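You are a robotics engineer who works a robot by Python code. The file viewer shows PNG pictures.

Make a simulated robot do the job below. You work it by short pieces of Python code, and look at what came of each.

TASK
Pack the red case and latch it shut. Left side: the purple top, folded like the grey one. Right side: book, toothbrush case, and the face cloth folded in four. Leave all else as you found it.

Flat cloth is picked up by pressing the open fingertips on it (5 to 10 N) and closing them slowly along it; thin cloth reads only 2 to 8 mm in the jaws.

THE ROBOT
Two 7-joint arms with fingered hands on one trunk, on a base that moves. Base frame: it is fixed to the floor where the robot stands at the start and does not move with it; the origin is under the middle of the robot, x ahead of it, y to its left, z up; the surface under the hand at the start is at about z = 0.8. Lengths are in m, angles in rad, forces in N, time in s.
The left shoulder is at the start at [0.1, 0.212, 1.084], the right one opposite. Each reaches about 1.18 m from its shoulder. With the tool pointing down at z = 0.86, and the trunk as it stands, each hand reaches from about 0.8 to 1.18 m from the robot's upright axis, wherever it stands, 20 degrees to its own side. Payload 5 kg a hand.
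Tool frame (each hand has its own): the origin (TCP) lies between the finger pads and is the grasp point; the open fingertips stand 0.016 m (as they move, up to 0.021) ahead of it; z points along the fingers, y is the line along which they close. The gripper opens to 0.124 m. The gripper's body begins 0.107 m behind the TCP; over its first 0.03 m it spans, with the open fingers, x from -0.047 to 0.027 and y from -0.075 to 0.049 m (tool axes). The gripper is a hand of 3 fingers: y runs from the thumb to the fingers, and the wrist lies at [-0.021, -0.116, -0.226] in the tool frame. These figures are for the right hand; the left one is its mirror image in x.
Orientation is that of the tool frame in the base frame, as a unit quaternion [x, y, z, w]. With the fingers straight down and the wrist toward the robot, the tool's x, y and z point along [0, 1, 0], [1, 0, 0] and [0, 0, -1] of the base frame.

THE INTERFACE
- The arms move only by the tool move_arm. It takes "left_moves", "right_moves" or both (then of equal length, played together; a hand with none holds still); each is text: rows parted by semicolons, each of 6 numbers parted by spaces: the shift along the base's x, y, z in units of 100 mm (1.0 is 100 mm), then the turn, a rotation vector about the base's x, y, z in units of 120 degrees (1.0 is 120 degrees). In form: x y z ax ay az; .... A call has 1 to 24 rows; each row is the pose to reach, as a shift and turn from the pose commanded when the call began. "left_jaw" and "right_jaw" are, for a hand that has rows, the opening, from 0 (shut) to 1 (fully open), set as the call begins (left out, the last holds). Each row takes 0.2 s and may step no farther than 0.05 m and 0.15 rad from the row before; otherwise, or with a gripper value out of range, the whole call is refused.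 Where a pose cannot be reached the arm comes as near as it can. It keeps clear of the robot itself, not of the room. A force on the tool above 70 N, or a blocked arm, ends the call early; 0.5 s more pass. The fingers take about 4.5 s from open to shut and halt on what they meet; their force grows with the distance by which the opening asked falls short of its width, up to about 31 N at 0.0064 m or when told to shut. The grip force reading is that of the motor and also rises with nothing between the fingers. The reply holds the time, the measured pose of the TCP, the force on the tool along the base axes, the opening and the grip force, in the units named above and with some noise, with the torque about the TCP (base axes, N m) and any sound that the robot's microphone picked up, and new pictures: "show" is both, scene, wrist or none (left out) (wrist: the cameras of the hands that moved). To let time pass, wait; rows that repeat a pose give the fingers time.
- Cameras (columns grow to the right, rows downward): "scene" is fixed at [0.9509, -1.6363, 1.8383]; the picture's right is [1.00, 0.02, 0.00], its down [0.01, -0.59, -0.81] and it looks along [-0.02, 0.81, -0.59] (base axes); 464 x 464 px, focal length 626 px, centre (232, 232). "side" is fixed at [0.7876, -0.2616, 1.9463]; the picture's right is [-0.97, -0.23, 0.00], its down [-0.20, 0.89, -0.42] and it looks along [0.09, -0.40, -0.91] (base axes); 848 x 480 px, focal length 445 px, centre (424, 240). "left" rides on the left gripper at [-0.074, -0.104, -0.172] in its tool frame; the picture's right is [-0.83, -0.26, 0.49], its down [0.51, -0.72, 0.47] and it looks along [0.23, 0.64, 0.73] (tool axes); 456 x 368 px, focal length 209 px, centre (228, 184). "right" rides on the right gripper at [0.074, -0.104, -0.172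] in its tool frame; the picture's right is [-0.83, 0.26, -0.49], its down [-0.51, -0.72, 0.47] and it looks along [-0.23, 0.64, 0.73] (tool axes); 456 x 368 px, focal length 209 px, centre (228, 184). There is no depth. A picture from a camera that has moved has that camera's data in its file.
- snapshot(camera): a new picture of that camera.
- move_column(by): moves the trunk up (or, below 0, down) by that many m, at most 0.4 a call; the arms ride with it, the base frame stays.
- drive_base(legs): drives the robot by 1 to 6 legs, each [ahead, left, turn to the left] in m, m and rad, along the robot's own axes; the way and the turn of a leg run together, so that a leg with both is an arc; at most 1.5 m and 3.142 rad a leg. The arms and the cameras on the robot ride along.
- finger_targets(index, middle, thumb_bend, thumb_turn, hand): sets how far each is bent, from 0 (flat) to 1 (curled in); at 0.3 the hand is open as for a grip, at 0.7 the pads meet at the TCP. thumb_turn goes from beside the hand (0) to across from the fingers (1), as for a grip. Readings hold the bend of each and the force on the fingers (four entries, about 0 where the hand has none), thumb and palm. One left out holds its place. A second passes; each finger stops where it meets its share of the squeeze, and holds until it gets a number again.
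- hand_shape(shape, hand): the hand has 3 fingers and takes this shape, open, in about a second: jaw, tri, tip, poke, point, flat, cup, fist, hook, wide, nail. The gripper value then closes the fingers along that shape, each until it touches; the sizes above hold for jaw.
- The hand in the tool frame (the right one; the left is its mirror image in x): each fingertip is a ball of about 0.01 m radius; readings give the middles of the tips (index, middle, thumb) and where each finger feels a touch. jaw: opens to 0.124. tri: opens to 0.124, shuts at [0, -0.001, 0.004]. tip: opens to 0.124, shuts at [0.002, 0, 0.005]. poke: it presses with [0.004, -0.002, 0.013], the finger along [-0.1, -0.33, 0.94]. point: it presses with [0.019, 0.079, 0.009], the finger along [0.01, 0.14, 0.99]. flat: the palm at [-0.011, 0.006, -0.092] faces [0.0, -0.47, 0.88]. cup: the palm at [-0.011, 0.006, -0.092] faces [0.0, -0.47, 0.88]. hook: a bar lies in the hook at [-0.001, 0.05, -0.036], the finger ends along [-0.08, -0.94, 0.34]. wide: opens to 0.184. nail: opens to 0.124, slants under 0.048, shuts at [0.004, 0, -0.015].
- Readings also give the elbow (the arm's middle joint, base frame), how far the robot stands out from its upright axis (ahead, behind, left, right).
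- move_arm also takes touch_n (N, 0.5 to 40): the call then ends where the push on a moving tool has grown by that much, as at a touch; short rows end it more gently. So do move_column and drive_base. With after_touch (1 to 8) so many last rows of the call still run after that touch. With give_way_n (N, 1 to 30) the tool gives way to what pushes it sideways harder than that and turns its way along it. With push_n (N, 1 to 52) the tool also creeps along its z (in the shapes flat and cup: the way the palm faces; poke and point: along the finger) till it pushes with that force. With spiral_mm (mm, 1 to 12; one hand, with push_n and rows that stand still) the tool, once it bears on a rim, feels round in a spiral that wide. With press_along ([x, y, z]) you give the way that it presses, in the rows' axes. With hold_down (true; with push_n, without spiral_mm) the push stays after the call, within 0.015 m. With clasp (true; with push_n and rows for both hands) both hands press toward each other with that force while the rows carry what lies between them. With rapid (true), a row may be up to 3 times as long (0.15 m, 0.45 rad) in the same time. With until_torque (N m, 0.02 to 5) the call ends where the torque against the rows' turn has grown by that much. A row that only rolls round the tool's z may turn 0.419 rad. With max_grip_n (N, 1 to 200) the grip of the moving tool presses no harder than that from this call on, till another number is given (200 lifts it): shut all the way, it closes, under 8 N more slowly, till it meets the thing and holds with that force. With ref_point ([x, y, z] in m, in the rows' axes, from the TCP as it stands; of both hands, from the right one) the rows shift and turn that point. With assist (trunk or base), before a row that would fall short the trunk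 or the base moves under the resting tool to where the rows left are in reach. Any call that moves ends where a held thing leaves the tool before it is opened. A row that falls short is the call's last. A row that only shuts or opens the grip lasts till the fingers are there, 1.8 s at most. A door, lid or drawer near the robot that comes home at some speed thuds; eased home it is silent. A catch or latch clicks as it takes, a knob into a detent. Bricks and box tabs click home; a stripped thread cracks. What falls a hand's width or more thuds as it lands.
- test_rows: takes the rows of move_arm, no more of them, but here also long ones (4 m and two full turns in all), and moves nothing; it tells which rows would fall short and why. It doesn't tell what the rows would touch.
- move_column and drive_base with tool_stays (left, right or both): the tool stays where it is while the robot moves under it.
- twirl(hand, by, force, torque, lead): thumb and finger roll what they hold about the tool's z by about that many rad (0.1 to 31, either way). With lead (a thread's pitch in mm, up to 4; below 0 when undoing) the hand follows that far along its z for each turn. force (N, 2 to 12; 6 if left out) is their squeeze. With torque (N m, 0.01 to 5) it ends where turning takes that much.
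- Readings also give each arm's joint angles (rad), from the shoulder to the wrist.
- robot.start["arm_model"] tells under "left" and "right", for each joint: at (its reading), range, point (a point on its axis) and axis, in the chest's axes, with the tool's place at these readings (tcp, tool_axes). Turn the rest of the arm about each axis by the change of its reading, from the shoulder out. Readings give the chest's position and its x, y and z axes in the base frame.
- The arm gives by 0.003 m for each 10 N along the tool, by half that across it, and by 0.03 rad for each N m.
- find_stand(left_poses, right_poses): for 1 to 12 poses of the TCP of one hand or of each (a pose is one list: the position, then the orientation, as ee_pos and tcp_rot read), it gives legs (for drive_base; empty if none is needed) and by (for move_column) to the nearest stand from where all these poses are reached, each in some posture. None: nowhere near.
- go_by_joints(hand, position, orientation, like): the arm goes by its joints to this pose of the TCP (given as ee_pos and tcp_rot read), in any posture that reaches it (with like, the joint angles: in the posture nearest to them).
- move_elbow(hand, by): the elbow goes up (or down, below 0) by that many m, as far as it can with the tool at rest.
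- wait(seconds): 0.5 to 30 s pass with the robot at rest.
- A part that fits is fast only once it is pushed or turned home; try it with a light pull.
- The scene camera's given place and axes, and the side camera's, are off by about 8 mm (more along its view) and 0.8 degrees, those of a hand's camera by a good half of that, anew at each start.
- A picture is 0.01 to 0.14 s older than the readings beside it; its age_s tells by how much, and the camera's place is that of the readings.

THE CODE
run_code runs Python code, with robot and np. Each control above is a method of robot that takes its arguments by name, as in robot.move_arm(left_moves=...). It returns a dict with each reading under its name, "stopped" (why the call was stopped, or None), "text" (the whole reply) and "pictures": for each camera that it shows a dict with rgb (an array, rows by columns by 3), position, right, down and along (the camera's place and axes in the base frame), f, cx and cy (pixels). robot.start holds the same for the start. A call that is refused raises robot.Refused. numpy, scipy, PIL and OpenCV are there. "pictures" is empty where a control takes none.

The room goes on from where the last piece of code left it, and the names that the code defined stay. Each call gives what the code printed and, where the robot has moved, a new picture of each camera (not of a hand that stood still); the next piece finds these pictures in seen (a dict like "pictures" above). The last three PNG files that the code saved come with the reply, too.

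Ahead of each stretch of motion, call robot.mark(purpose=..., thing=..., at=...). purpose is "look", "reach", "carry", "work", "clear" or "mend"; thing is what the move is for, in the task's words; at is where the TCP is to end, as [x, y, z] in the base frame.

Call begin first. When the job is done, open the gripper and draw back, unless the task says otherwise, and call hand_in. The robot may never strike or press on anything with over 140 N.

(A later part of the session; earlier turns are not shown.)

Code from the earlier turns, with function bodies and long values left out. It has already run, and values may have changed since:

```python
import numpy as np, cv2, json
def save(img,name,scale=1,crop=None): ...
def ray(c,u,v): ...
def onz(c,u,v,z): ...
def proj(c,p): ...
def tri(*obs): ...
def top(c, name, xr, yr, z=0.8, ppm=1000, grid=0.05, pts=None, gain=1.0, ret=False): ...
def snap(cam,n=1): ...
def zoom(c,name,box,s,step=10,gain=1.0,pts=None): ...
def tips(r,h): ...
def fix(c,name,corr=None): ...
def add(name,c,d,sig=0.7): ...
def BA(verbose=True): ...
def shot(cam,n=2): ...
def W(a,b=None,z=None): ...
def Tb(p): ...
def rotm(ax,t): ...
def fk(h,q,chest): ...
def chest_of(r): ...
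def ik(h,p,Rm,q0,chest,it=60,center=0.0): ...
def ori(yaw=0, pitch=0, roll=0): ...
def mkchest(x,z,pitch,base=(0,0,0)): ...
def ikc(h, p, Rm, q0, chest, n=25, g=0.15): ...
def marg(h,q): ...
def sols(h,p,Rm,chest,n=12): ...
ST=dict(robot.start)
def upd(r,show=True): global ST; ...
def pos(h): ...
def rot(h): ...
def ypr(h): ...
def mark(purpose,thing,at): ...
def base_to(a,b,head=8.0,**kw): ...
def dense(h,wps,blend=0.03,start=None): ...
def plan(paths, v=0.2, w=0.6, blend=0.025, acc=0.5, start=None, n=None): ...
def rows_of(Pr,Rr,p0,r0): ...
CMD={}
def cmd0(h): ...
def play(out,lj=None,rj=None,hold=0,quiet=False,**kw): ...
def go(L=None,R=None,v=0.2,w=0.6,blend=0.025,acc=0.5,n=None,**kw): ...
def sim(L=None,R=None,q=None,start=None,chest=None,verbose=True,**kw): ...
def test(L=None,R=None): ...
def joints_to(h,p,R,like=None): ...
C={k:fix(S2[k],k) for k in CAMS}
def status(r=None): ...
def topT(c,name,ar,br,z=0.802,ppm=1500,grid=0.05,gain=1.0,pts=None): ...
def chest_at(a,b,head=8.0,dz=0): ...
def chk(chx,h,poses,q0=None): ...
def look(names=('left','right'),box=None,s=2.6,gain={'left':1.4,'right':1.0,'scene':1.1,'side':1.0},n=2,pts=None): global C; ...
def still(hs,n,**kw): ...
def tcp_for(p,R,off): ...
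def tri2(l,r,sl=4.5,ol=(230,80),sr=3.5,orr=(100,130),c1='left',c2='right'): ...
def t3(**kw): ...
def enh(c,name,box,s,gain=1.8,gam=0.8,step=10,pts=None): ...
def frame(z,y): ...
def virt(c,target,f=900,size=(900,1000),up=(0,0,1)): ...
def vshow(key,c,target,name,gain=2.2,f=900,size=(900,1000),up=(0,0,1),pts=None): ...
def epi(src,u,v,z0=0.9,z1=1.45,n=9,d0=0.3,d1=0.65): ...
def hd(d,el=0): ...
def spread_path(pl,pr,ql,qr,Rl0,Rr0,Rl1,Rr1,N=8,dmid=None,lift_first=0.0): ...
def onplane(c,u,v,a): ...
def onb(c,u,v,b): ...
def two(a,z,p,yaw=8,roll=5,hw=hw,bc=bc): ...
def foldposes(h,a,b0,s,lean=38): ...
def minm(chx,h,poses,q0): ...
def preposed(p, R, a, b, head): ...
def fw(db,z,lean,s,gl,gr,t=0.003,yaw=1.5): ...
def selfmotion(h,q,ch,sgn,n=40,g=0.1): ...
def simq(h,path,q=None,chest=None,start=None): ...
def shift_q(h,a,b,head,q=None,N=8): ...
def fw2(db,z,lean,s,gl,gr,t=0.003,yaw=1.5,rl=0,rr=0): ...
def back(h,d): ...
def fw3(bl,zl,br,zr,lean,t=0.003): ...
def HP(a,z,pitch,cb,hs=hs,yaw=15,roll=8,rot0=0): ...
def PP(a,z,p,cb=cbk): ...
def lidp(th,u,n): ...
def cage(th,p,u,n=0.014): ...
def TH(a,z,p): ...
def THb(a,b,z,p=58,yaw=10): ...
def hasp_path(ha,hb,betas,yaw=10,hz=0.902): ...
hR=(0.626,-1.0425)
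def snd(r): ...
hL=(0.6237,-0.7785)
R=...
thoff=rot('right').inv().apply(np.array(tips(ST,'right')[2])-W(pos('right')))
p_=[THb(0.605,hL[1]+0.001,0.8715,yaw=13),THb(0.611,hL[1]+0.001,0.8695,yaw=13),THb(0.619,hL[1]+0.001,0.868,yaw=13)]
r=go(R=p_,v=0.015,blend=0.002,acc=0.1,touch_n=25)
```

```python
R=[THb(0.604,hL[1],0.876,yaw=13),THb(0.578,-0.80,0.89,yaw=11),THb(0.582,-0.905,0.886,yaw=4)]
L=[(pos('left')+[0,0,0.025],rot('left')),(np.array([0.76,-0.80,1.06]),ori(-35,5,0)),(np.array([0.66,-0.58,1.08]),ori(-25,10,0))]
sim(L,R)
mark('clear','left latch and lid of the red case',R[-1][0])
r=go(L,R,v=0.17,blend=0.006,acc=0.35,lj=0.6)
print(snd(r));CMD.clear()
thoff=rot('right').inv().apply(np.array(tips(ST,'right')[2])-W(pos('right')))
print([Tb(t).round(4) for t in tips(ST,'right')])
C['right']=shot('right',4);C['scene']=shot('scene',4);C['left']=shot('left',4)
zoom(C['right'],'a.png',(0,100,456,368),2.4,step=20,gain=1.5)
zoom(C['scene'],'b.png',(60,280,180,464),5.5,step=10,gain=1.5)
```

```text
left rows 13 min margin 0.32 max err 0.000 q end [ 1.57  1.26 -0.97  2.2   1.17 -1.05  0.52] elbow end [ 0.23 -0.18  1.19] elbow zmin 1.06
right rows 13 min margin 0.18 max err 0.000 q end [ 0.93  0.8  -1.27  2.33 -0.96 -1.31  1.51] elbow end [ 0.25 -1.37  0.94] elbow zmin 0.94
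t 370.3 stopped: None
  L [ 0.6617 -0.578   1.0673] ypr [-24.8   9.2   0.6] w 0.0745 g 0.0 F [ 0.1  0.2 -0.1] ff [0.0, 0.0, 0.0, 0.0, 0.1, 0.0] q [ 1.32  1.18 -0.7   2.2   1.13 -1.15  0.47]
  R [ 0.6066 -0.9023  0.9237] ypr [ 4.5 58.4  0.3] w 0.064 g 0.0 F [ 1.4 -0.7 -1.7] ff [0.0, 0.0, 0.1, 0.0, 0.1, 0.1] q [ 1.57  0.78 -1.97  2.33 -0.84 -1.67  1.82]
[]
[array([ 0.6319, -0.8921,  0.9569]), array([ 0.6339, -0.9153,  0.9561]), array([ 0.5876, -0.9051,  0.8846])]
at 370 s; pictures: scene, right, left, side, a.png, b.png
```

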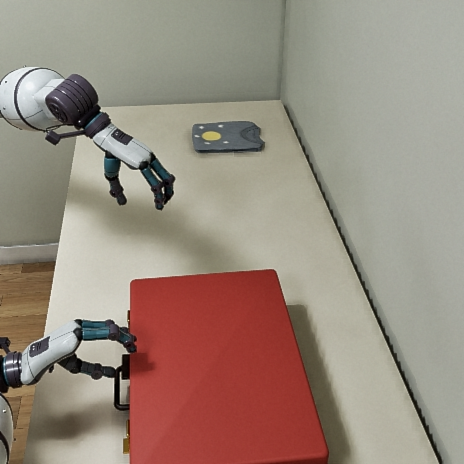

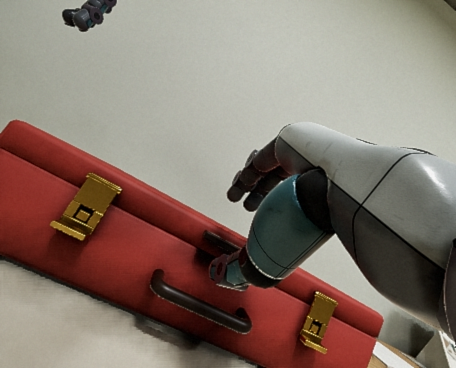

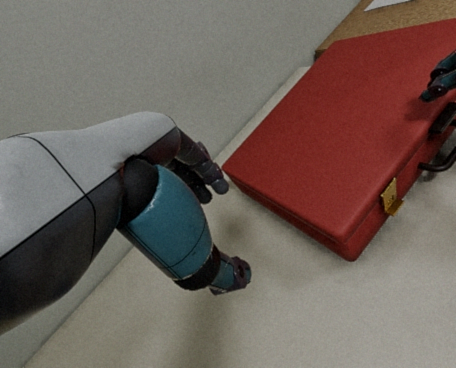

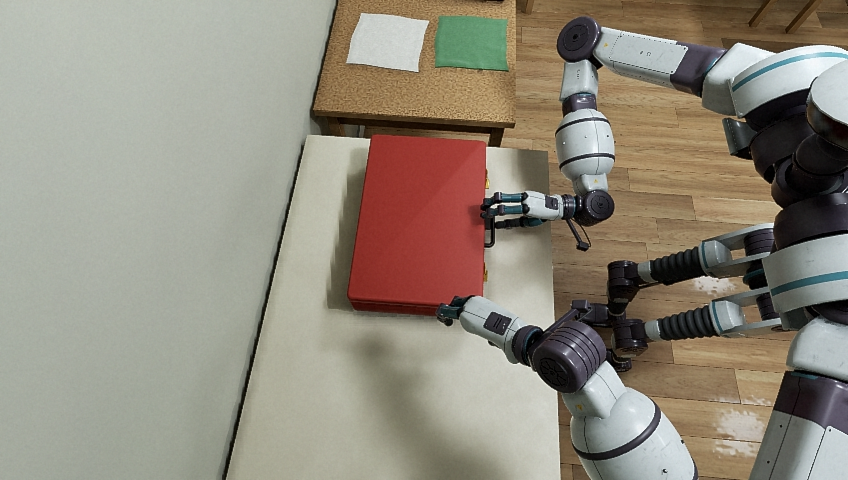

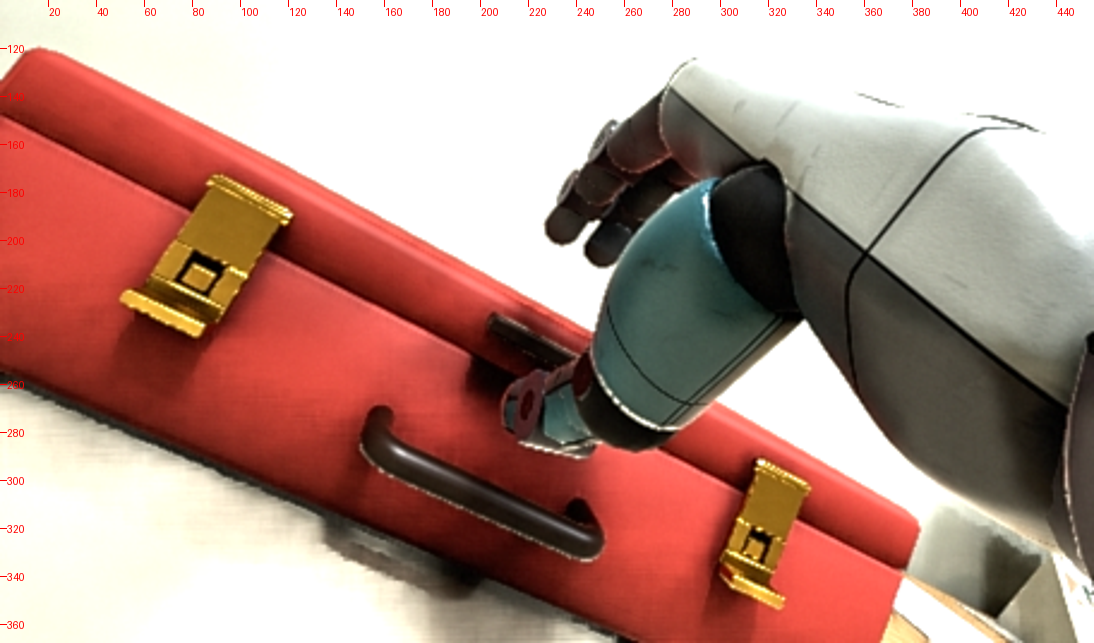

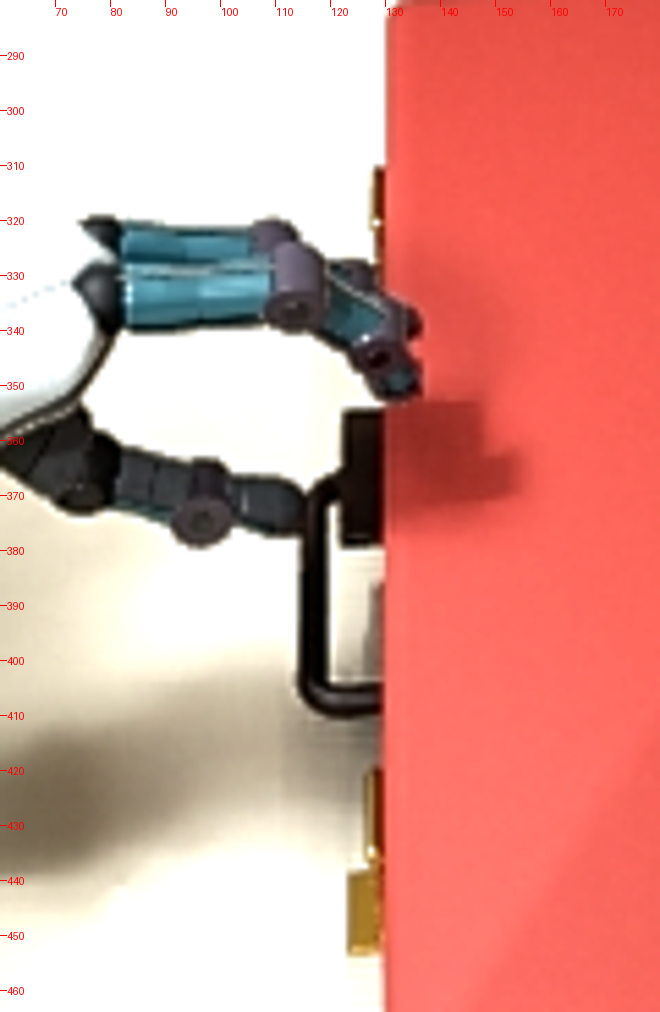

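```python
mark('work','lid of the red case (light pull to check the latches)',THb(0.615,-0.906,0.893,yaw=4)[0])
r=go(R=[THb(0.615,-0.906,0.885,yaw=4)],v=0.06,acc=0.2,quiet=True)
r=go(R=[THb(0.615,-0.906,0.894,yaw=4)],n=9,touch_n=3.5)
print(snd(r),[Tb(t).round(4) for t in tips(ST,'right')])
C['right']=shot('right',4)
zoom(C['right'],'a.png',(0,100,456,368),2.4,step=20,gain=1.5)
```

```text
t 373.8 stopped: stopped in row 9 (right hand): the force on the tool changed by as much as was asked; the commanded pose now lies on the row's line, as far along as the tool got
  > right_touch: [-, -, [0.0, -0.038, -0.0056]]
  L [ 0.662  -0.5782  1.0671] ypr [-24.8   9.2   0.6] w 0.0745 g 0.1 F [ 0.4 -0.1 -0.3] ff [0.0, 0.0, 0.0, 0.0, 0.1, 0.0] q [ 1.32  1.18 -0.7   2.2   1.13 -1.15  0.47]
  R [ 0.6346 -0.9035  0.9302] ypr [ 4.1 58.5 -0.2] w 0.0656 g 0.0 F [-0.2 -1.1 -5.3] ff [0.0, 0.0, 0.1, 0.1, 4.3, 0.0] q [ 1.6   0.78 -1.94  2.29 -0.78 -1.63  1.82]
[] [array([ 0.66  , -0.8933,  0.9634]), array([ 0.6618, -0.9165,  0.9628]), array([ 0.6151, -0.9049,  0.8899])]
at 374 s; pictures: scene, right, side, a.png
```

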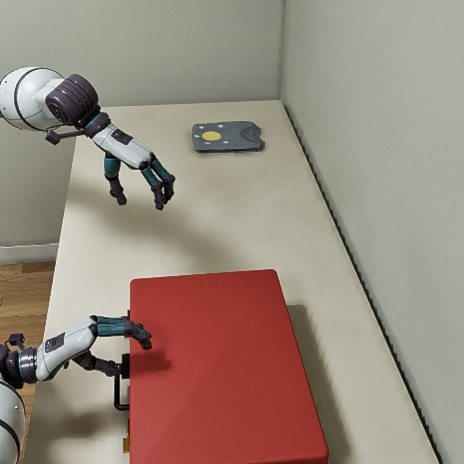

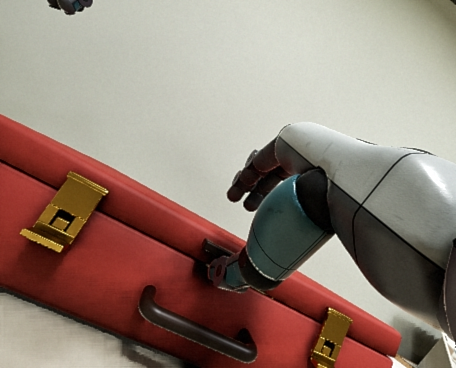

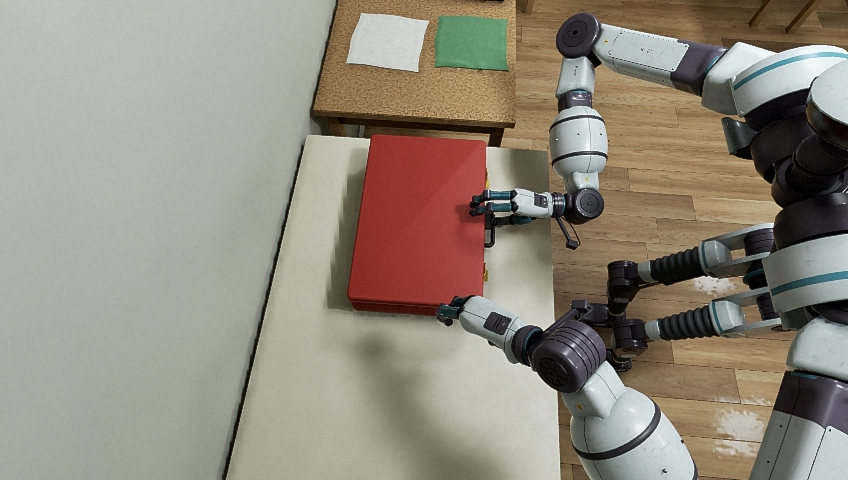

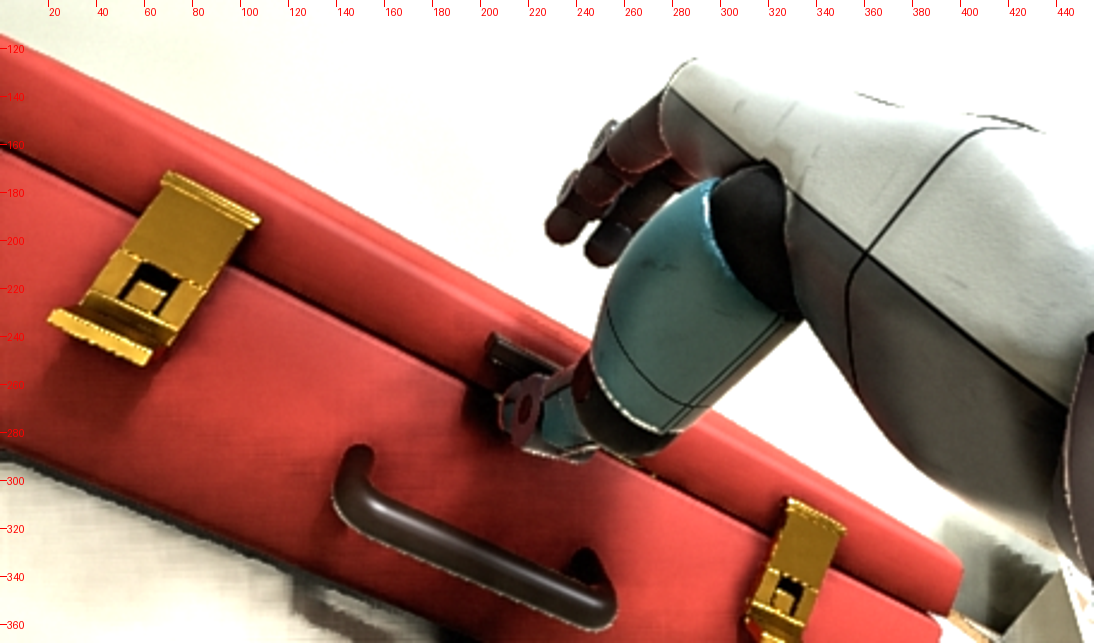

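```python
CMD.clear()
R=[THb(0.612,-0.906,0.884,yaw=4),THb(0.578,-0.91,0.888,yaw=4),(np.array([0.58,-0.95,0.99]),ori(8,42,0)),(np.array([0.60,-1.05,1.10]),ori(12,18,0))]
pl_,Rl_=pos('left'),rot('left')
L=[(pl_,Rl_),(pl_+[-0.005,0,0.003],Rl_),(np.array([0.635,-0.585,1.085]),ori(-20,13,0)),(np.array([0.61,-0.59,1.10]),ori(-15,16,0))]
sim(L,R)
mark('clear','red case',R[-1][0])
r=go(L,R,v=0.16,w=0.6,blend=0.004,acc=0.25,lj=1.0,rj=1.0)
print(snd(r))
C['scene']=shot('scene',6);C['side']=shot('side',6);C['right']=shot('right',3);C['left']=shot('left',3)
topT(C['scene'],'a.png',(0.75,1.12),(0.02,0.39),z=0.812,ppm=2000,gain=1.4)
zoom(C['side'],'b.png',(290,0,560,330),3.2,step=20,gain=1.1)
zoom(C['left'],'c.png',(180,0,456,260),3.6,step=20,gain=2.0)
```

```text
left rows 10 min margin 0.09 max err 0.000 q end [ 1.59  1.36 -1.    2.42  0.94 -1.08  0.89] elbow end [ 0.19 -0.17  1.21] elbow zmin 1.15
right rows 10 min margin 0.05 max err 0.060 q end [ 2.92  1.17 -2.47  2.46  0.77 -0.88  1.4 ] elbow end [ 0.23 -1.48  1.39] elbow zmin 1.06
t 375.3 stopped: None
  > right hand out of reach, approached as far as the arm can: row 5 (row 5: joint 4 at its end (1 is at the shoulder); short by 0.014 m and 0.052 rad)
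  L [ 0.6389 -0.5834  1.0823] ypr [-21.1  12.4   0.1] w 0.1188 g 0.0 F [ 0.3  0.2 -0.2] ff [0.0, 0.1, 0.0, 0.1, 0.0, 0.0] q [ 1.29  1.24 -0.67  2.3   1.06 -1.14  0.61]
  R [ 0.5859 -0.9332  0.9662] ypr [ 6.3 47.7 -0.1] w 0.121 g 0.0 F [ 1.2 -0.5 -0.7] ff [0.0, 0.1, 0.0, 0.0, 0.0, 0.0] q [ 1.67  0.92 -1.92  2.51 -0.55 -1.56  1.74]
[]
at 375 s; pictures: scene, right, left, side, a.png, b.png, c.png
```

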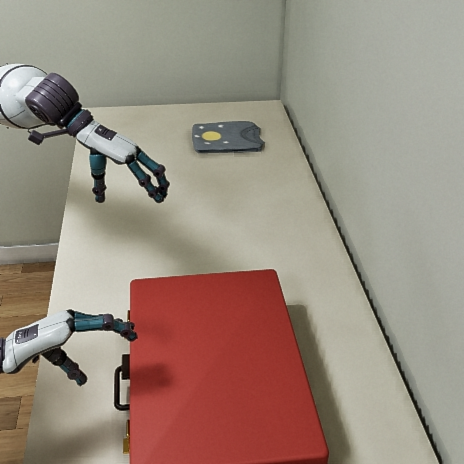

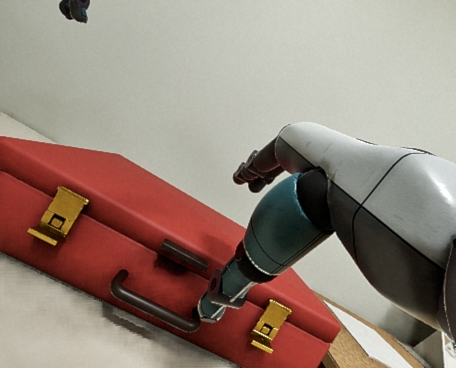

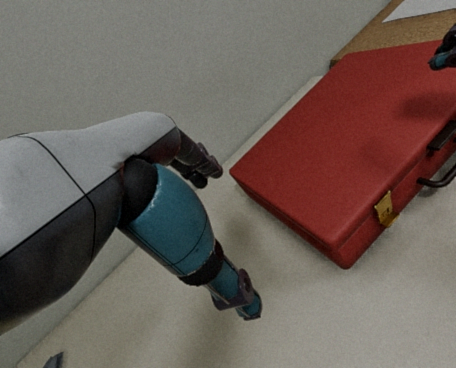

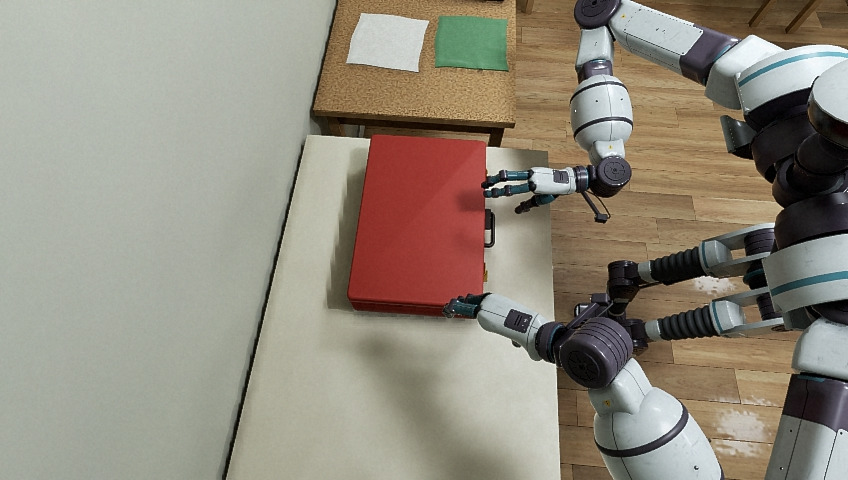

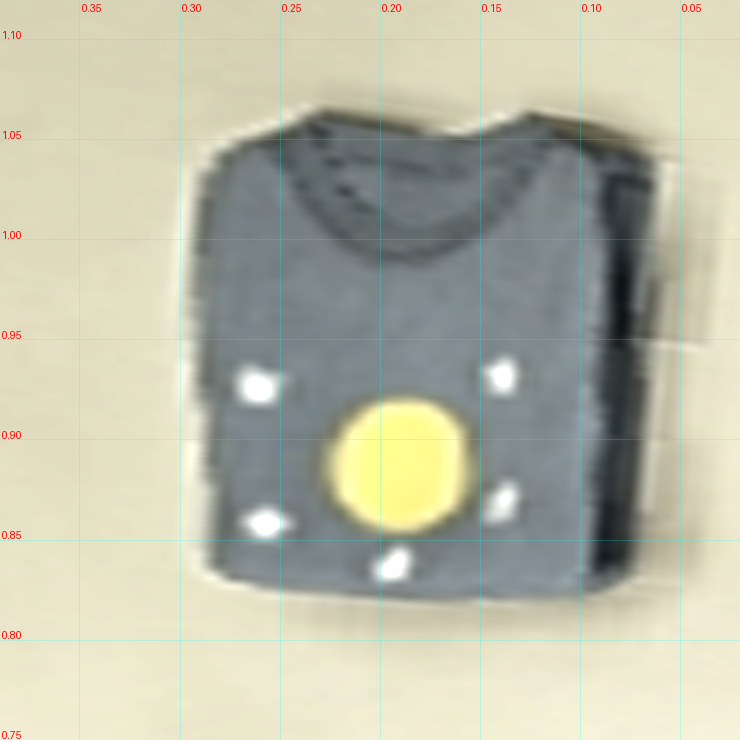

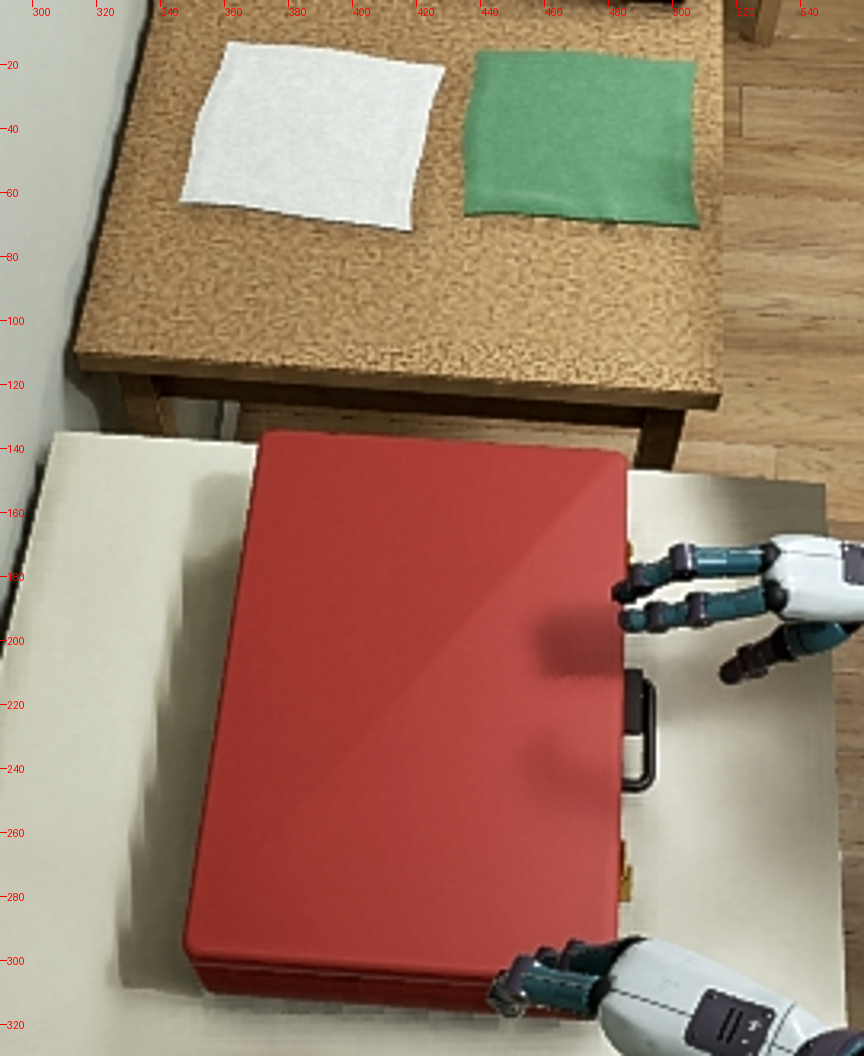

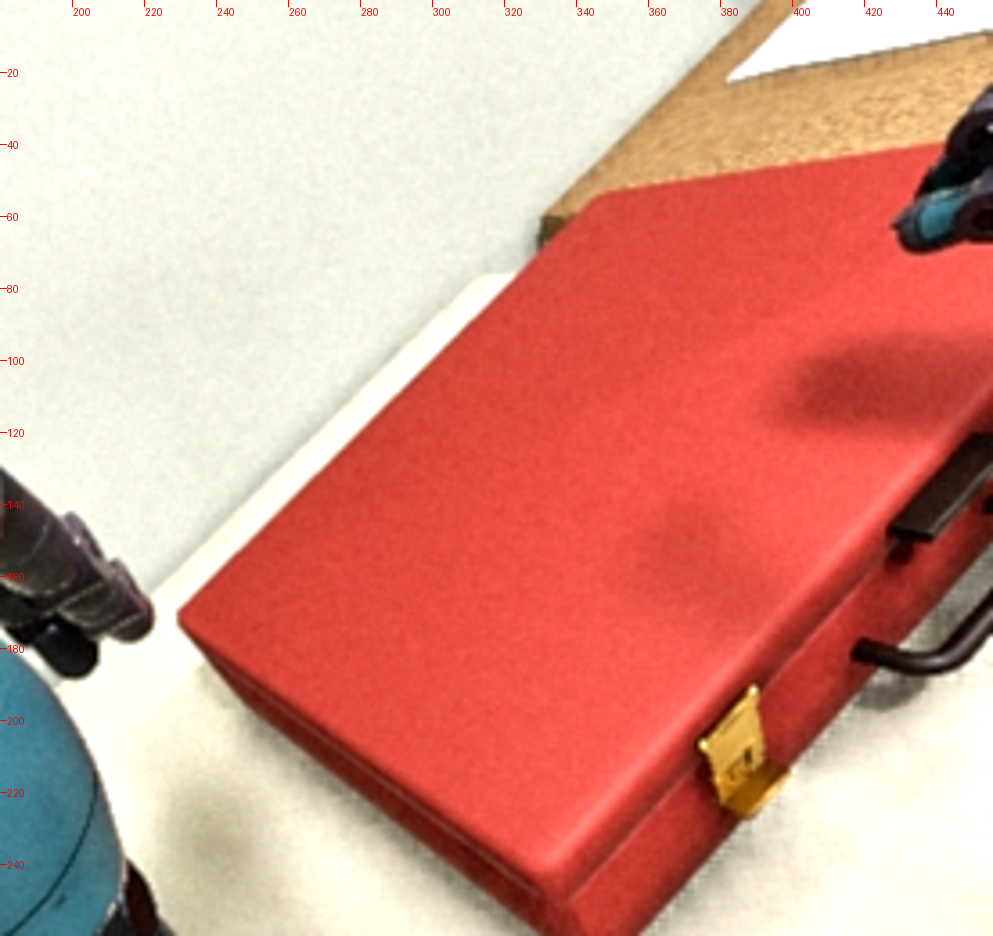

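```python
mark('clear','red case',pos('right')+[-0.15,0,0])
r=upd(robot.drive_base(legs=[[-0.15,0.0,0.0]]));CMD.clear()
print(snd(r))
C['right']=shot('right',4);zoom(C['right'],'a.png',(0,100,456,368),2.4,step=20,gain=1.4)
```

```text
t 377.4 stopped: None
  L [ 0.492  -0.5855  1.0822] ypr [-21.4  12.3   0.2] w 0.1188 g 0.0 F [ 0.6  0.5 -0.2] ff [0.0, 0.0, 0.0, 0.1, 0.1, 0.0] q [ 1.29  1.24 -0.67  2.3   1.06 -1.14  0.61]
  R [ 0.4393 -0.9358  0.9661] ypr [ 6.2 47.6 -0.1] w 0.121 g 0.1 F [ 1.1 -0.8 -1.2] ff [0.0, 0.1, 0.1, 0.1, 0.0, 0.1] q [ 1.67  0.92 -1.92  2.51 -0.55 -1.56  1.74]
[]
at 377 s; pictures: scene, right, left, side, a.png
```

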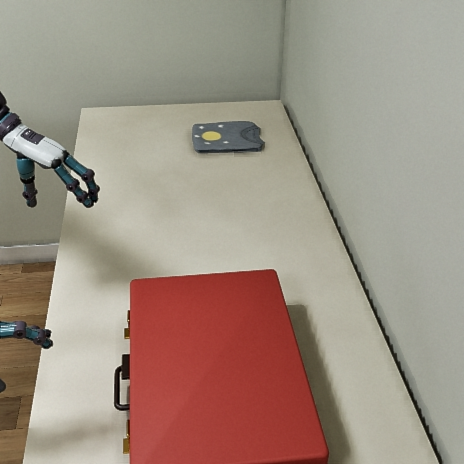

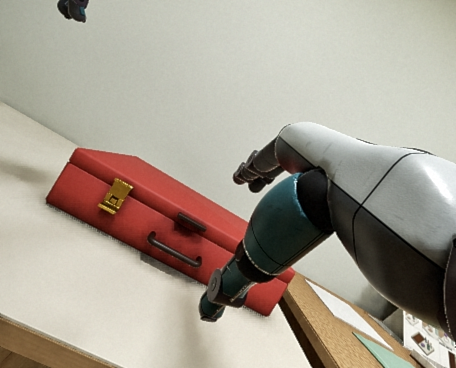

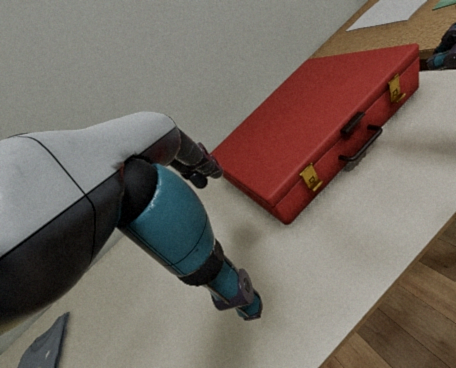

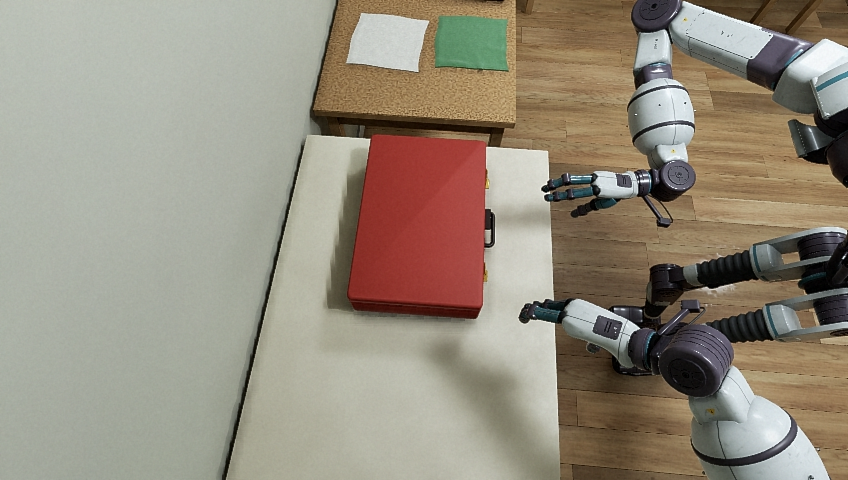

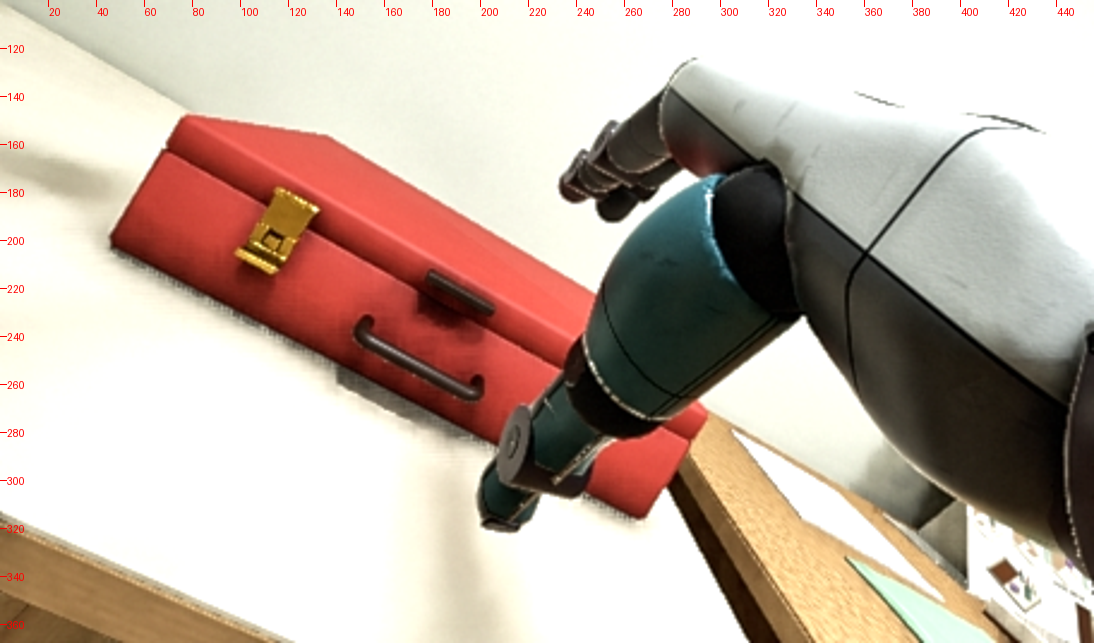

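Request:
hand_in()

```text
Handed in.
```

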